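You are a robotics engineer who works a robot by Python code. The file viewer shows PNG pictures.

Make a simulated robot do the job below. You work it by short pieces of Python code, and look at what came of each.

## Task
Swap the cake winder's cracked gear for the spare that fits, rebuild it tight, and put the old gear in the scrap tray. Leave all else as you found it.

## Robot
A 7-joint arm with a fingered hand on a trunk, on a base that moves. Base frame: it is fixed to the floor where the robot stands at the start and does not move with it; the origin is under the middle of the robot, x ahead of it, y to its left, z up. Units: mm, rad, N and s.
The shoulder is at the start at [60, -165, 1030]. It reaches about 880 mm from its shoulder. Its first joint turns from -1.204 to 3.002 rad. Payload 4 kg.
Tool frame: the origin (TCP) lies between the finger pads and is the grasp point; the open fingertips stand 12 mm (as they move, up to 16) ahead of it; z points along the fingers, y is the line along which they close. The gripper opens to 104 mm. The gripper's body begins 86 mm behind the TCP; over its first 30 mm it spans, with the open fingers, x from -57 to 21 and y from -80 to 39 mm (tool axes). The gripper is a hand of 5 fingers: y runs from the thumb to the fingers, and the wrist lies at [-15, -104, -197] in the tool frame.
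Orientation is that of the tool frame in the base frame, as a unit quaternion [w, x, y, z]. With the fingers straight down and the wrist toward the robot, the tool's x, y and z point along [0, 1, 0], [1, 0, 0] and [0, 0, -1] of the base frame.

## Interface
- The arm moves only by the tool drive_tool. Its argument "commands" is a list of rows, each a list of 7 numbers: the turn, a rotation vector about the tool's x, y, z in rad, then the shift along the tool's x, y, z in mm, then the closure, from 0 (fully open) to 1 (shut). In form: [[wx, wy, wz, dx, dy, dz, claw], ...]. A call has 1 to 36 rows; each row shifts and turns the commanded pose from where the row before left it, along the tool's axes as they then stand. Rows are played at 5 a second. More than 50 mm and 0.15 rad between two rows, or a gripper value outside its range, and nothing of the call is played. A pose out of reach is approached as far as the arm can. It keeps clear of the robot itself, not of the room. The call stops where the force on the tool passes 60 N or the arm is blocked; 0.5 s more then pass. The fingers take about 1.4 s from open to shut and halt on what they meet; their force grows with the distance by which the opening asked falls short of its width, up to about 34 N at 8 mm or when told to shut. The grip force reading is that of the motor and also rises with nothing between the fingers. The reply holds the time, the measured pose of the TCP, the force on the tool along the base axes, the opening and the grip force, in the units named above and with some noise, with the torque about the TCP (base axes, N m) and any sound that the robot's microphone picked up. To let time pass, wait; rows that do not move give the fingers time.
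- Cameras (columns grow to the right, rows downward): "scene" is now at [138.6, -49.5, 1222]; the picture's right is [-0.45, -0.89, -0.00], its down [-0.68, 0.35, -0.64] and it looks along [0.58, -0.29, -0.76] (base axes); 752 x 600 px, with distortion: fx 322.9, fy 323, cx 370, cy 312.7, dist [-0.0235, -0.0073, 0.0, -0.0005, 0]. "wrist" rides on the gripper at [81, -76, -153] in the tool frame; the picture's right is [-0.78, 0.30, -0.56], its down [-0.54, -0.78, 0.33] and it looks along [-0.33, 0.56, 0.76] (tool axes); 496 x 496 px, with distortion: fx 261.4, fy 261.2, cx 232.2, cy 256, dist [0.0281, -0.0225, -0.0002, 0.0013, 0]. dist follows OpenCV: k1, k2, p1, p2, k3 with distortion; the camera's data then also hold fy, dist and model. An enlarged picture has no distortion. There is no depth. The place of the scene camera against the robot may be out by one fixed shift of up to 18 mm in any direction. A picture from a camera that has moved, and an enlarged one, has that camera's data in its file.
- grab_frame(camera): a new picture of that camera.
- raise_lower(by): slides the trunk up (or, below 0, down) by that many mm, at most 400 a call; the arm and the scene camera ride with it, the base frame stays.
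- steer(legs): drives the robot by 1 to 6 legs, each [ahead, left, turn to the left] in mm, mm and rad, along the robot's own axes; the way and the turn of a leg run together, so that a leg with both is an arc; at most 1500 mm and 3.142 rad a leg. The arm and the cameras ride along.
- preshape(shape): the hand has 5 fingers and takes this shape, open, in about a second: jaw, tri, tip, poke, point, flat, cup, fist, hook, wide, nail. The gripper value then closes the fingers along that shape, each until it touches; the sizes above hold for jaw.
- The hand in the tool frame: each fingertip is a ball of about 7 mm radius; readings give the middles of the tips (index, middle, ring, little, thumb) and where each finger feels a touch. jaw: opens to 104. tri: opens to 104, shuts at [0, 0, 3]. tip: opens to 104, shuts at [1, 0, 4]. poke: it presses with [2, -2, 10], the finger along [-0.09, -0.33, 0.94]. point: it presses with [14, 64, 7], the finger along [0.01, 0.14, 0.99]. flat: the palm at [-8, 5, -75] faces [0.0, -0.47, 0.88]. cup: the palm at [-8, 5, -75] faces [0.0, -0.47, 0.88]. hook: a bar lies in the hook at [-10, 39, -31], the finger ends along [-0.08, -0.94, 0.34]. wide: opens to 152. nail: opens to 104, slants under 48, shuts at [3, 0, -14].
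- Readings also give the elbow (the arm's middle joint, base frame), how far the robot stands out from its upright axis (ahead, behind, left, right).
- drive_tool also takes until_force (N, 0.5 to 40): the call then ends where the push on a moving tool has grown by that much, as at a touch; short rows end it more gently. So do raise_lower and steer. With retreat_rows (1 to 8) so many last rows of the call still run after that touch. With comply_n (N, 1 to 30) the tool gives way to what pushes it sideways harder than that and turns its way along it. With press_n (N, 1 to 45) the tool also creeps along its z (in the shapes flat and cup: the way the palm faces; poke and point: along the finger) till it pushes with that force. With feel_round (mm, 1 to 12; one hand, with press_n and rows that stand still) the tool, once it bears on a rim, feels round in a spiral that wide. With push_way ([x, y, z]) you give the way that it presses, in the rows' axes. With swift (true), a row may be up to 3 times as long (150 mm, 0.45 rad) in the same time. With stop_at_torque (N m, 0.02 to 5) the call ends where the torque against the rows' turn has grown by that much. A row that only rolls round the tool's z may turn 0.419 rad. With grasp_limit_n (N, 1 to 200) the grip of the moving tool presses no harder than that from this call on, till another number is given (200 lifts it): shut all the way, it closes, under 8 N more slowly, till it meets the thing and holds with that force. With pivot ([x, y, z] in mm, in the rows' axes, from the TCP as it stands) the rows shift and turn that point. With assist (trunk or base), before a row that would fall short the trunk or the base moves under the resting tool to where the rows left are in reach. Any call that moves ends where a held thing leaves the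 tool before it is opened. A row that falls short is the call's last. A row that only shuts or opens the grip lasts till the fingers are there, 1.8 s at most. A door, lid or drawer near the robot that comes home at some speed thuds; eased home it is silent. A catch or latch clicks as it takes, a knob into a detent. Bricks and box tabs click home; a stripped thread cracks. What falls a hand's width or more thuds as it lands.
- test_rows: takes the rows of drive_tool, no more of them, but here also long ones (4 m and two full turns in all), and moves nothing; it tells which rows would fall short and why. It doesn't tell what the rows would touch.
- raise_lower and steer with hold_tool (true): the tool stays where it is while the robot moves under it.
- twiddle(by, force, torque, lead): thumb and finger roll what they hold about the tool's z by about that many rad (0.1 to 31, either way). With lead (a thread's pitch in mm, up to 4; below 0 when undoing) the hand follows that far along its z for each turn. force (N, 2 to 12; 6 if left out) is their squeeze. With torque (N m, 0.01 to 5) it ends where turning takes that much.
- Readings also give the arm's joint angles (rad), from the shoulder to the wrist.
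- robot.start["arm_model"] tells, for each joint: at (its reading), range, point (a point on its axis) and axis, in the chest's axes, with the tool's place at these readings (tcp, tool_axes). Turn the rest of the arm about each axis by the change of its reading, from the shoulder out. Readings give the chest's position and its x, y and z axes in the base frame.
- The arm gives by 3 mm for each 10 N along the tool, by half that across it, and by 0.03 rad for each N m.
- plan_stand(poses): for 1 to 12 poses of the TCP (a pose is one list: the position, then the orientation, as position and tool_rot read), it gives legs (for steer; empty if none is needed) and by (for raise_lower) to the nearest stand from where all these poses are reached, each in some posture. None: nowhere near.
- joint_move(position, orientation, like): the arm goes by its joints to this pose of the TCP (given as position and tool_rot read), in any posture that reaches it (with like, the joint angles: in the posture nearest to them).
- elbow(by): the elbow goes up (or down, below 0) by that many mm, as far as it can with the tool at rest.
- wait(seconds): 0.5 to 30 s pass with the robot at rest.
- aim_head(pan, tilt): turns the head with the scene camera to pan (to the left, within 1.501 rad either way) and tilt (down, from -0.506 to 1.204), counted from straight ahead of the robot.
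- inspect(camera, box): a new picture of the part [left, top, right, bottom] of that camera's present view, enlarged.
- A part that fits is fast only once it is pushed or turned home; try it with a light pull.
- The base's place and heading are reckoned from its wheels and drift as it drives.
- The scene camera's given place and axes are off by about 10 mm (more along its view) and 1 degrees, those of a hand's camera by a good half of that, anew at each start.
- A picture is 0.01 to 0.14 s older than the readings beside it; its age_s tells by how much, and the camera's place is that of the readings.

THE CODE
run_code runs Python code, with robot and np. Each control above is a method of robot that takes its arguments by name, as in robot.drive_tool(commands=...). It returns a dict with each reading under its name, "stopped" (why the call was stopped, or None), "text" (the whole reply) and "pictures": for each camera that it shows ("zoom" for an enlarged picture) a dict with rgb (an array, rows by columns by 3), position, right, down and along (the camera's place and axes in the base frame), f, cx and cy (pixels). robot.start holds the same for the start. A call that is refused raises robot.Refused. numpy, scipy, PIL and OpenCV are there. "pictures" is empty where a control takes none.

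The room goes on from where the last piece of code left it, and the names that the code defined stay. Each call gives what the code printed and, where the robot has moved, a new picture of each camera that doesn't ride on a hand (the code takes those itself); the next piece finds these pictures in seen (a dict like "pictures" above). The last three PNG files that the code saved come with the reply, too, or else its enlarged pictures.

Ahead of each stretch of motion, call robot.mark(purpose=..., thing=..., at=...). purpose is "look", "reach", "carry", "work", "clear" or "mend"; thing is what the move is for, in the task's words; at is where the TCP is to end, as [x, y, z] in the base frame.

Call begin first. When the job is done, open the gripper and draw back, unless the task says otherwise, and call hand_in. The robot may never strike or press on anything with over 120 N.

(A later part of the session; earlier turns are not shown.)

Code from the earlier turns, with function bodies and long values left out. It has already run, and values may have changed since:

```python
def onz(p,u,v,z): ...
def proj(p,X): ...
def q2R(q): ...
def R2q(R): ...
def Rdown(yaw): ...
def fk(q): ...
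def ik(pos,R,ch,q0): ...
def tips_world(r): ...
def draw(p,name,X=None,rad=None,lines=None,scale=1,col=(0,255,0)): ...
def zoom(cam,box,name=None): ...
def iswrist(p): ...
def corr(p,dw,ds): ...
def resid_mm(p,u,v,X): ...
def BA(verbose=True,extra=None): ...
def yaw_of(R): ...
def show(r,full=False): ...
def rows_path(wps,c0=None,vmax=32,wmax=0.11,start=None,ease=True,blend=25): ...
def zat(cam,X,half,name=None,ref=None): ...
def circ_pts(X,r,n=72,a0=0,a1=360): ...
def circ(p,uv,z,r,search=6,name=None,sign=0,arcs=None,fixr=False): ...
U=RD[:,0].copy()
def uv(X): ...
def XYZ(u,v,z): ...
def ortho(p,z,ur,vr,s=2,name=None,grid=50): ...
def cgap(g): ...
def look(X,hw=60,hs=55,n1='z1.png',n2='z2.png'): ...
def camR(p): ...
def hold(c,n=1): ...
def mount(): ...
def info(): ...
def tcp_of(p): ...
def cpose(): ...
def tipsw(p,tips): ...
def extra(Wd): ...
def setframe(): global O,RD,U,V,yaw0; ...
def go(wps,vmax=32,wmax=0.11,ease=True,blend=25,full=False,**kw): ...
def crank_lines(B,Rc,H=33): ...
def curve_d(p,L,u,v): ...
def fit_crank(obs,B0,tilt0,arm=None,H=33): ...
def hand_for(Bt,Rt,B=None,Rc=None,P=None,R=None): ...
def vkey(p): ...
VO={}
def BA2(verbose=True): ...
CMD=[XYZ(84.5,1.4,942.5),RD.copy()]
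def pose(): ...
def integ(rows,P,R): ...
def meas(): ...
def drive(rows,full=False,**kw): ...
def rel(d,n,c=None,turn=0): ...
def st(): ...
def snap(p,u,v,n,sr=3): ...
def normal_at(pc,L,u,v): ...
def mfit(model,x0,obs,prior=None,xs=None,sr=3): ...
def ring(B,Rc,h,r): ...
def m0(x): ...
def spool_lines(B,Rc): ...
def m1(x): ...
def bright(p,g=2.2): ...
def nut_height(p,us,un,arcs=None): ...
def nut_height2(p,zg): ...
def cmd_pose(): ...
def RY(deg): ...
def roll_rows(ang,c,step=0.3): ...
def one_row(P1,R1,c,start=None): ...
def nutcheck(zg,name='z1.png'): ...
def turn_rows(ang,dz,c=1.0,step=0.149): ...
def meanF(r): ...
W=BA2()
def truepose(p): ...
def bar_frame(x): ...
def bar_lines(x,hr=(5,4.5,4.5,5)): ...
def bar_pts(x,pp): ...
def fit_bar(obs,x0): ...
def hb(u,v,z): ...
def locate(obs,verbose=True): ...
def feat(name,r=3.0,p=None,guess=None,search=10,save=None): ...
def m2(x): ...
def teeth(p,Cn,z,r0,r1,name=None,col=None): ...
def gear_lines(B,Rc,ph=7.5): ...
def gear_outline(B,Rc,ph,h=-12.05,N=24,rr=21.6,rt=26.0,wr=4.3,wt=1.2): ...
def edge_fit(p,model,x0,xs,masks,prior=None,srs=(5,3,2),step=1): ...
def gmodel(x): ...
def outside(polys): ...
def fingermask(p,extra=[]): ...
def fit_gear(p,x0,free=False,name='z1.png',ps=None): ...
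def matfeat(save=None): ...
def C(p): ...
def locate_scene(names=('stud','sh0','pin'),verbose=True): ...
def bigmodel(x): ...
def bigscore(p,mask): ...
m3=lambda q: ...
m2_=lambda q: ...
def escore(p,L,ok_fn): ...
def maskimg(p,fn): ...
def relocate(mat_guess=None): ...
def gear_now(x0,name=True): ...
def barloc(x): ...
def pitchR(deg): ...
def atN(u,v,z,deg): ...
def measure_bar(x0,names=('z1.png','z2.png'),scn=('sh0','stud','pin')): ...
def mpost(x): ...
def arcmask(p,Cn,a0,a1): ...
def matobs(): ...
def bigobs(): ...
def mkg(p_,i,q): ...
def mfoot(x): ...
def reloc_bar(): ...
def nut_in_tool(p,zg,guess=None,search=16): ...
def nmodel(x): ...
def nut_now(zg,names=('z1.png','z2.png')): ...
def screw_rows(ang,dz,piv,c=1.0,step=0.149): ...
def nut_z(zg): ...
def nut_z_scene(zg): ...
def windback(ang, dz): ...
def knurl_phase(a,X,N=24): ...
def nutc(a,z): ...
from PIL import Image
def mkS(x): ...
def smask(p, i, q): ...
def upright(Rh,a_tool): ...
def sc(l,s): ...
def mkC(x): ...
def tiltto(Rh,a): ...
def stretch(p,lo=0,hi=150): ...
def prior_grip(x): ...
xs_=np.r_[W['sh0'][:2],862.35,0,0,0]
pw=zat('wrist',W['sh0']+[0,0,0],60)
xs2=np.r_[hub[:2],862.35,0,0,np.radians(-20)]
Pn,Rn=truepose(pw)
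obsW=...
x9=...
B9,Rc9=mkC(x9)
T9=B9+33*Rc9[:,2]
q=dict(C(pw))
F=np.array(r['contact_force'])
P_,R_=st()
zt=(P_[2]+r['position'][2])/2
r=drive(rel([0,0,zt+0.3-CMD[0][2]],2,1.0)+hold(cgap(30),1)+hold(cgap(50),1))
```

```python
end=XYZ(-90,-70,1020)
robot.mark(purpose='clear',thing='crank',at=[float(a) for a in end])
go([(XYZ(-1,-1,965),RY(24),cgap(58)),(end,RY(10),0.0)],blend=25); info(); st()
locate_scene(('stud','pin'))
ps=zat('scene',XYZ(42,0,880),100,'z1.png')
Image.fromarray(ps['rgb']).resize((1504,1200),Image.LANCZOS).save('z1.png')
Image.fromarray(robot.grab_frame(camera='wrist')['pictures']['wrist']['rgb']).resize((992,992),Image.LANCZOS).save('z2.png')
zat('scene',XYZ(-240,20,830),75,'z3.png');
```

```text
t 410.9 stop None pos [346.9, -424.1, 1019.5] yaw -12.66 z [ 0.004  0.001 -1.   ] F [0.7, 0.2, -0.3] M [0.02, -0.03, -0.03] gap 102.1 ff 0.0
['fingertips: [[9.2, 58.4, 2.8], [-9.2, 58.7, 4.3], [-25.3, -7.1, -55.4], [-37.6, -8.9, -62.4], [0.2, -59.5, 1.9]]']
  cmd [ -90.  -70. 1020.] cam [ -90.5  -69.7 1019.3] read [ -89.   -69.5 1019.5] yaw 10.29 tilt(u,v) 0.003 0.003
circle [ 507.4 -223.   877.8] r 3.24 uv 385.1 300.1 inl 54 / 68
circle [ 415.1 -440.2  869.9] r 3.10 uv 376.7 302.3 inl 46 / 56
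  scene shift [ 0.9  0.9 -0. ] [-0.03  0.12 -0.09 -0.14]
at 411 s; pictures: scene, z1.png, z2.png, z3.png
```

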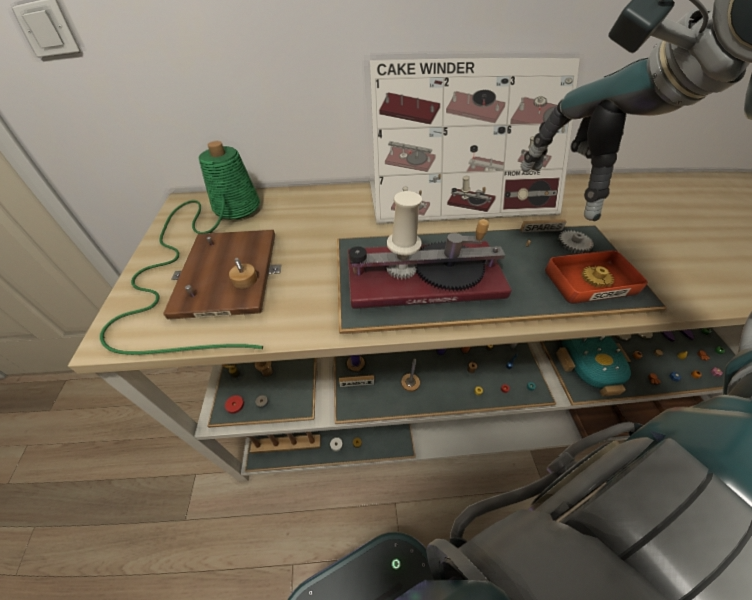

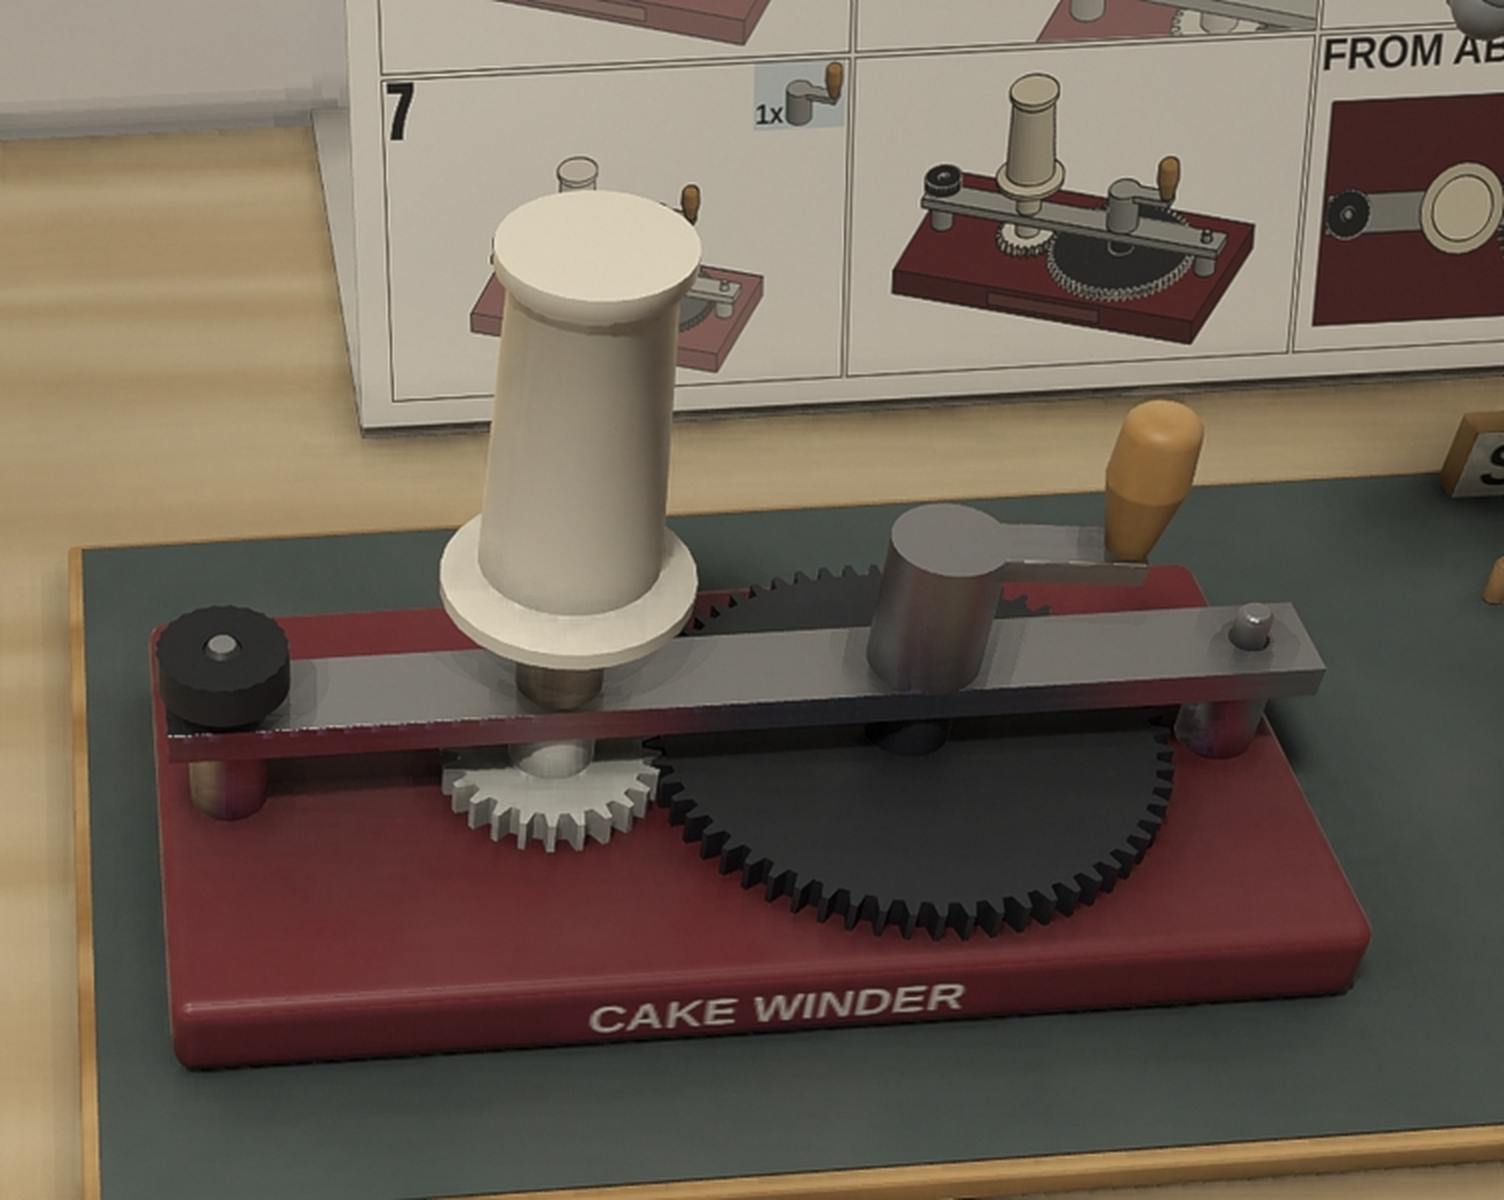

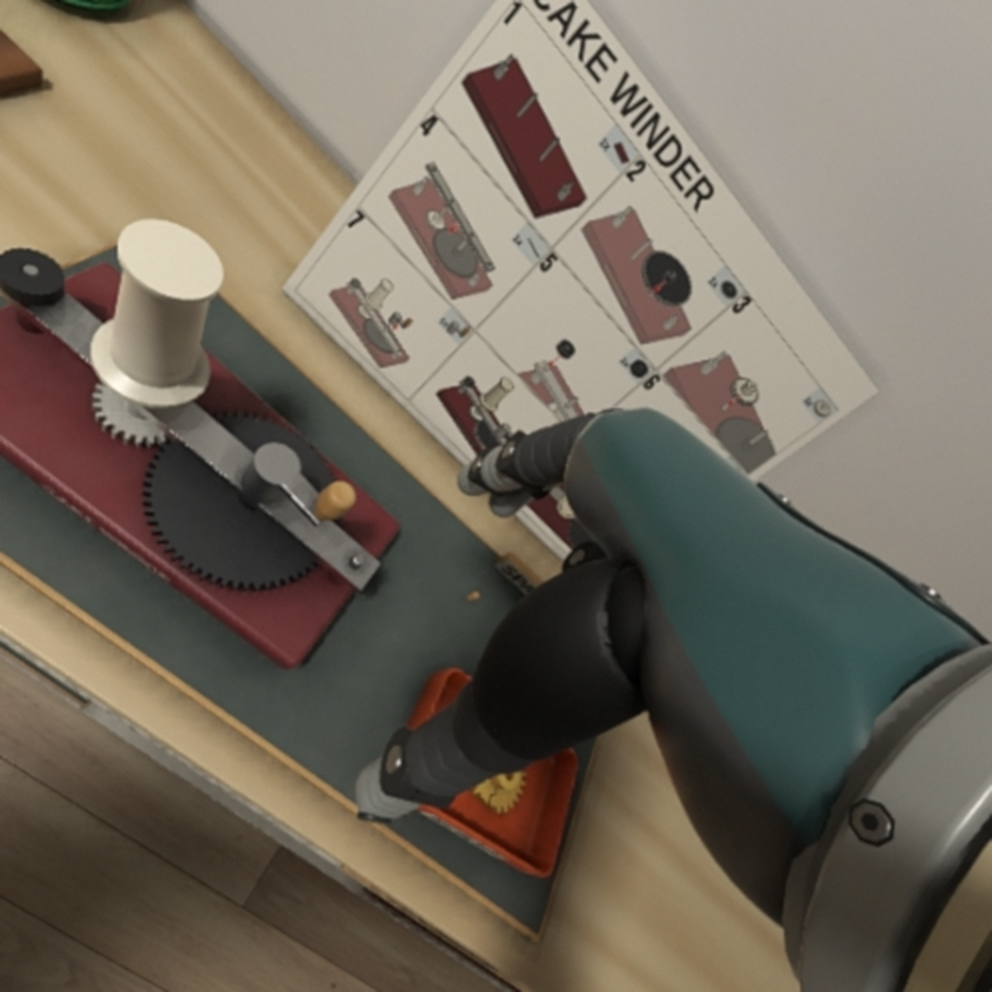

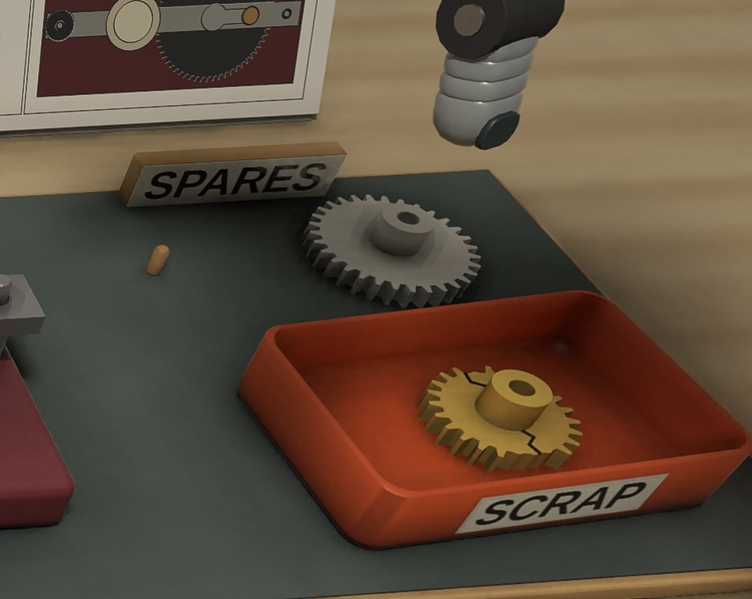

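```python
p0=robot.start['pictures']['scene']; p1=robot.grab_frame(camera='scene')['pictures']['scene']
a=Image.fromarray(p0['rgb']).crop((60,40,752,420)).resize((1384,760),Image.LANCZOS)
b=Image.fromarray(p1['rgb']).crop((60,40,752,420)).resize((1384,760),Image.LANCZOS)
im=Image.new('RGB',(1384,1520)); im.paste(a,(0,0)); im.paste(b,(0,760)); im.save('z1.png')
ps=zat('scene',XYZ(60,0,900),85)
L=spool_lines(np.r_[W['sh84'][:2],862.31],np.eye(3)); L=[L[0],L[1],L[4]]+crank_lines(*mkC(xs_))[:2]+[ring(np.r_[W['stud'][:2],876.75],np.eye(3),0,15)]
draw(C(ps),'z2.png',lines=L,scale=2)
```

```text
at 411 s; pictures: z1.png, z2.png
```

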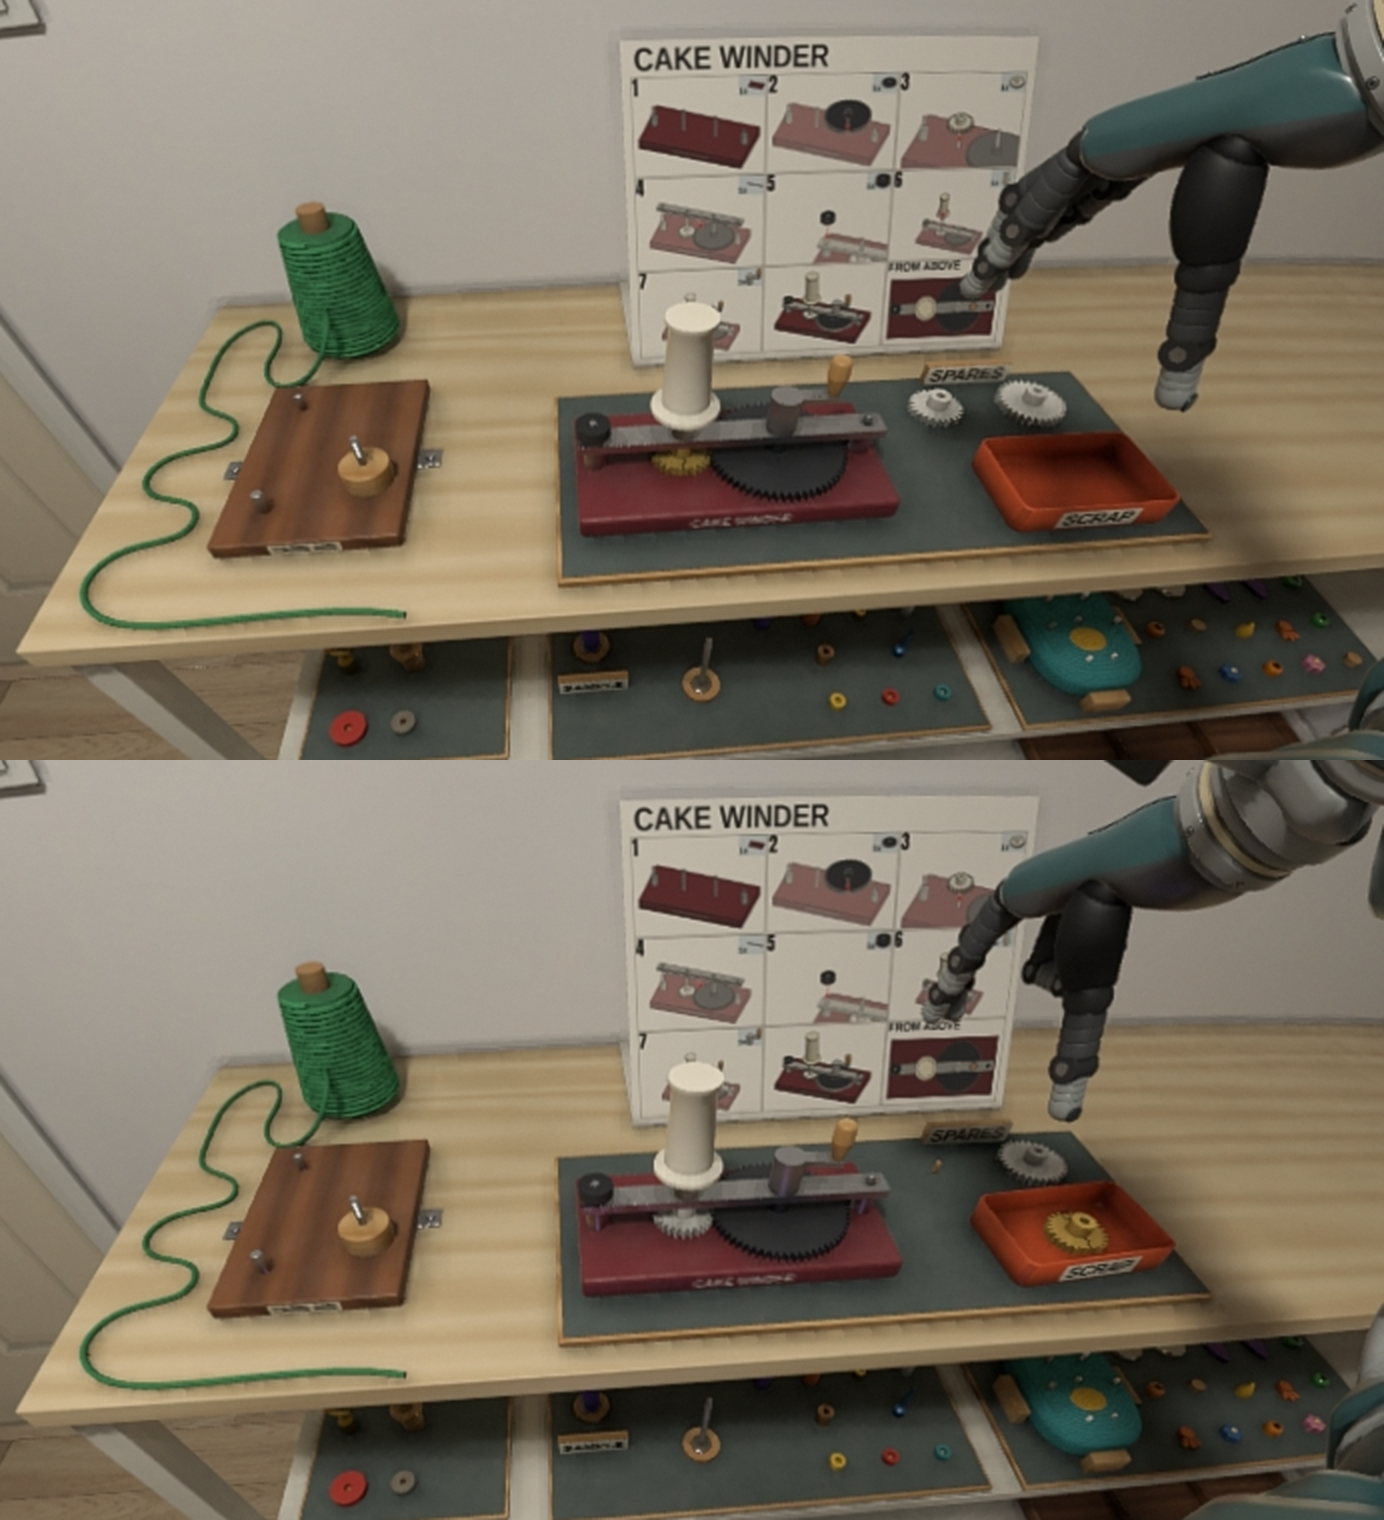

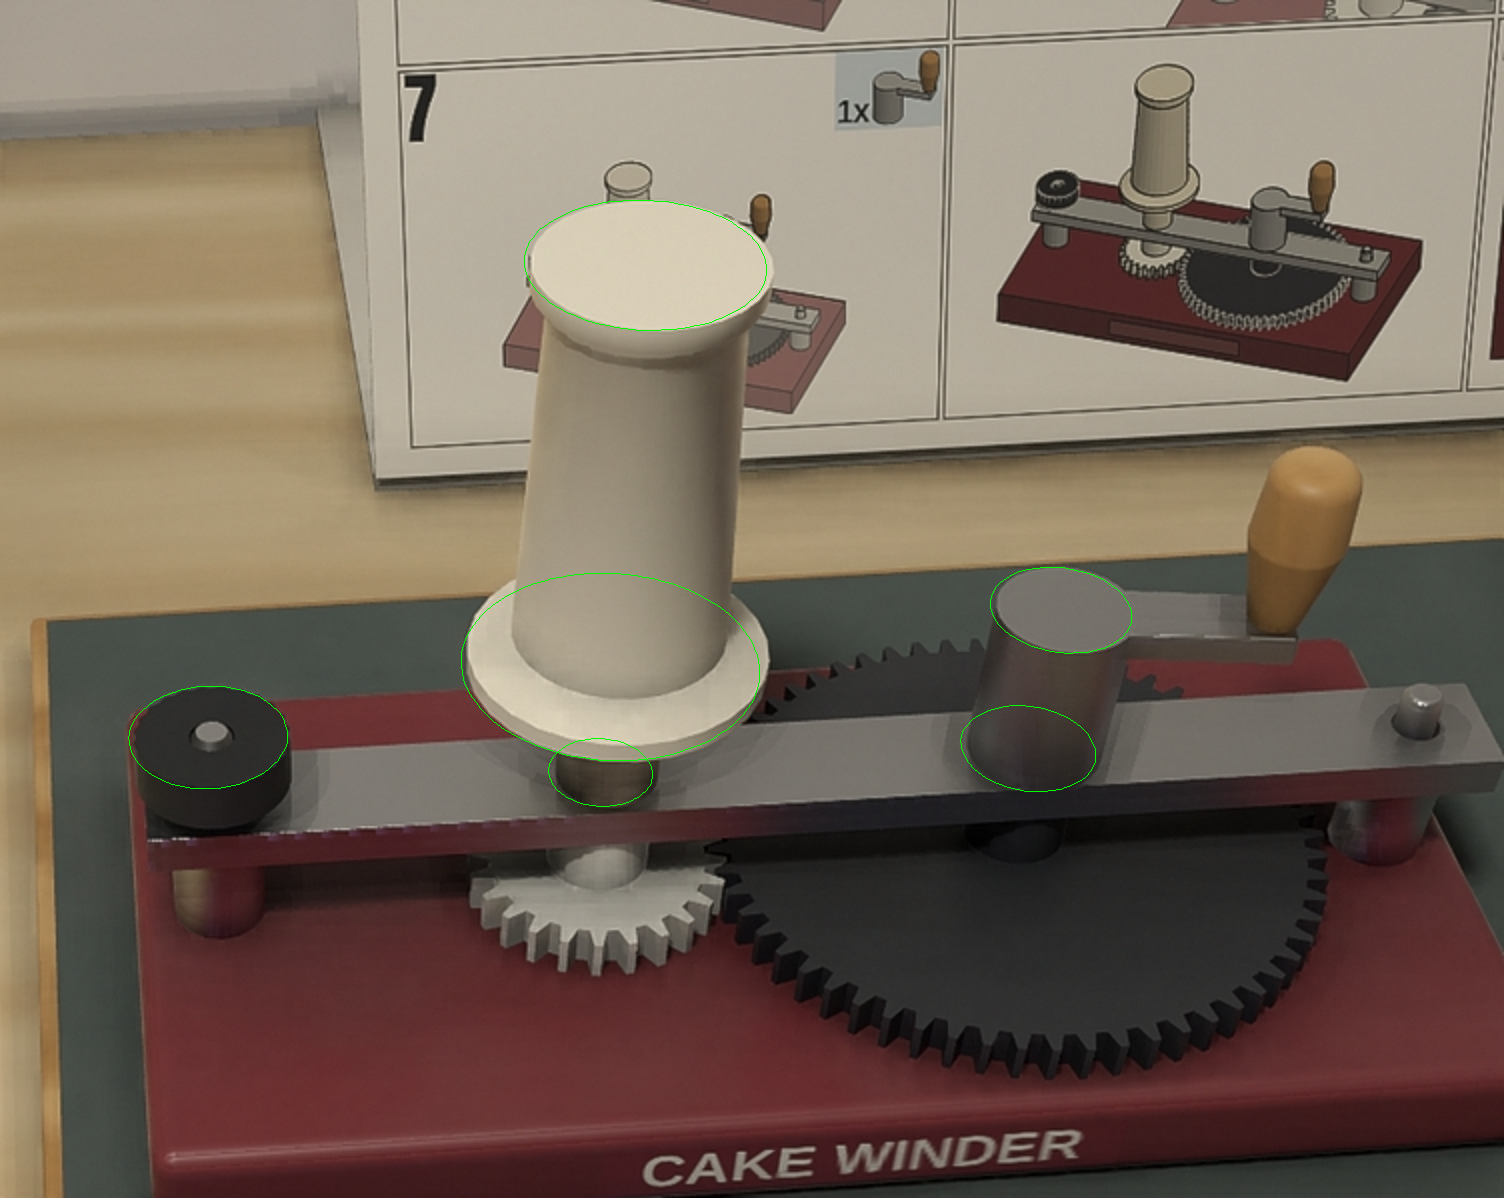

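Request:
hand_in()

```text
Handed in.
```

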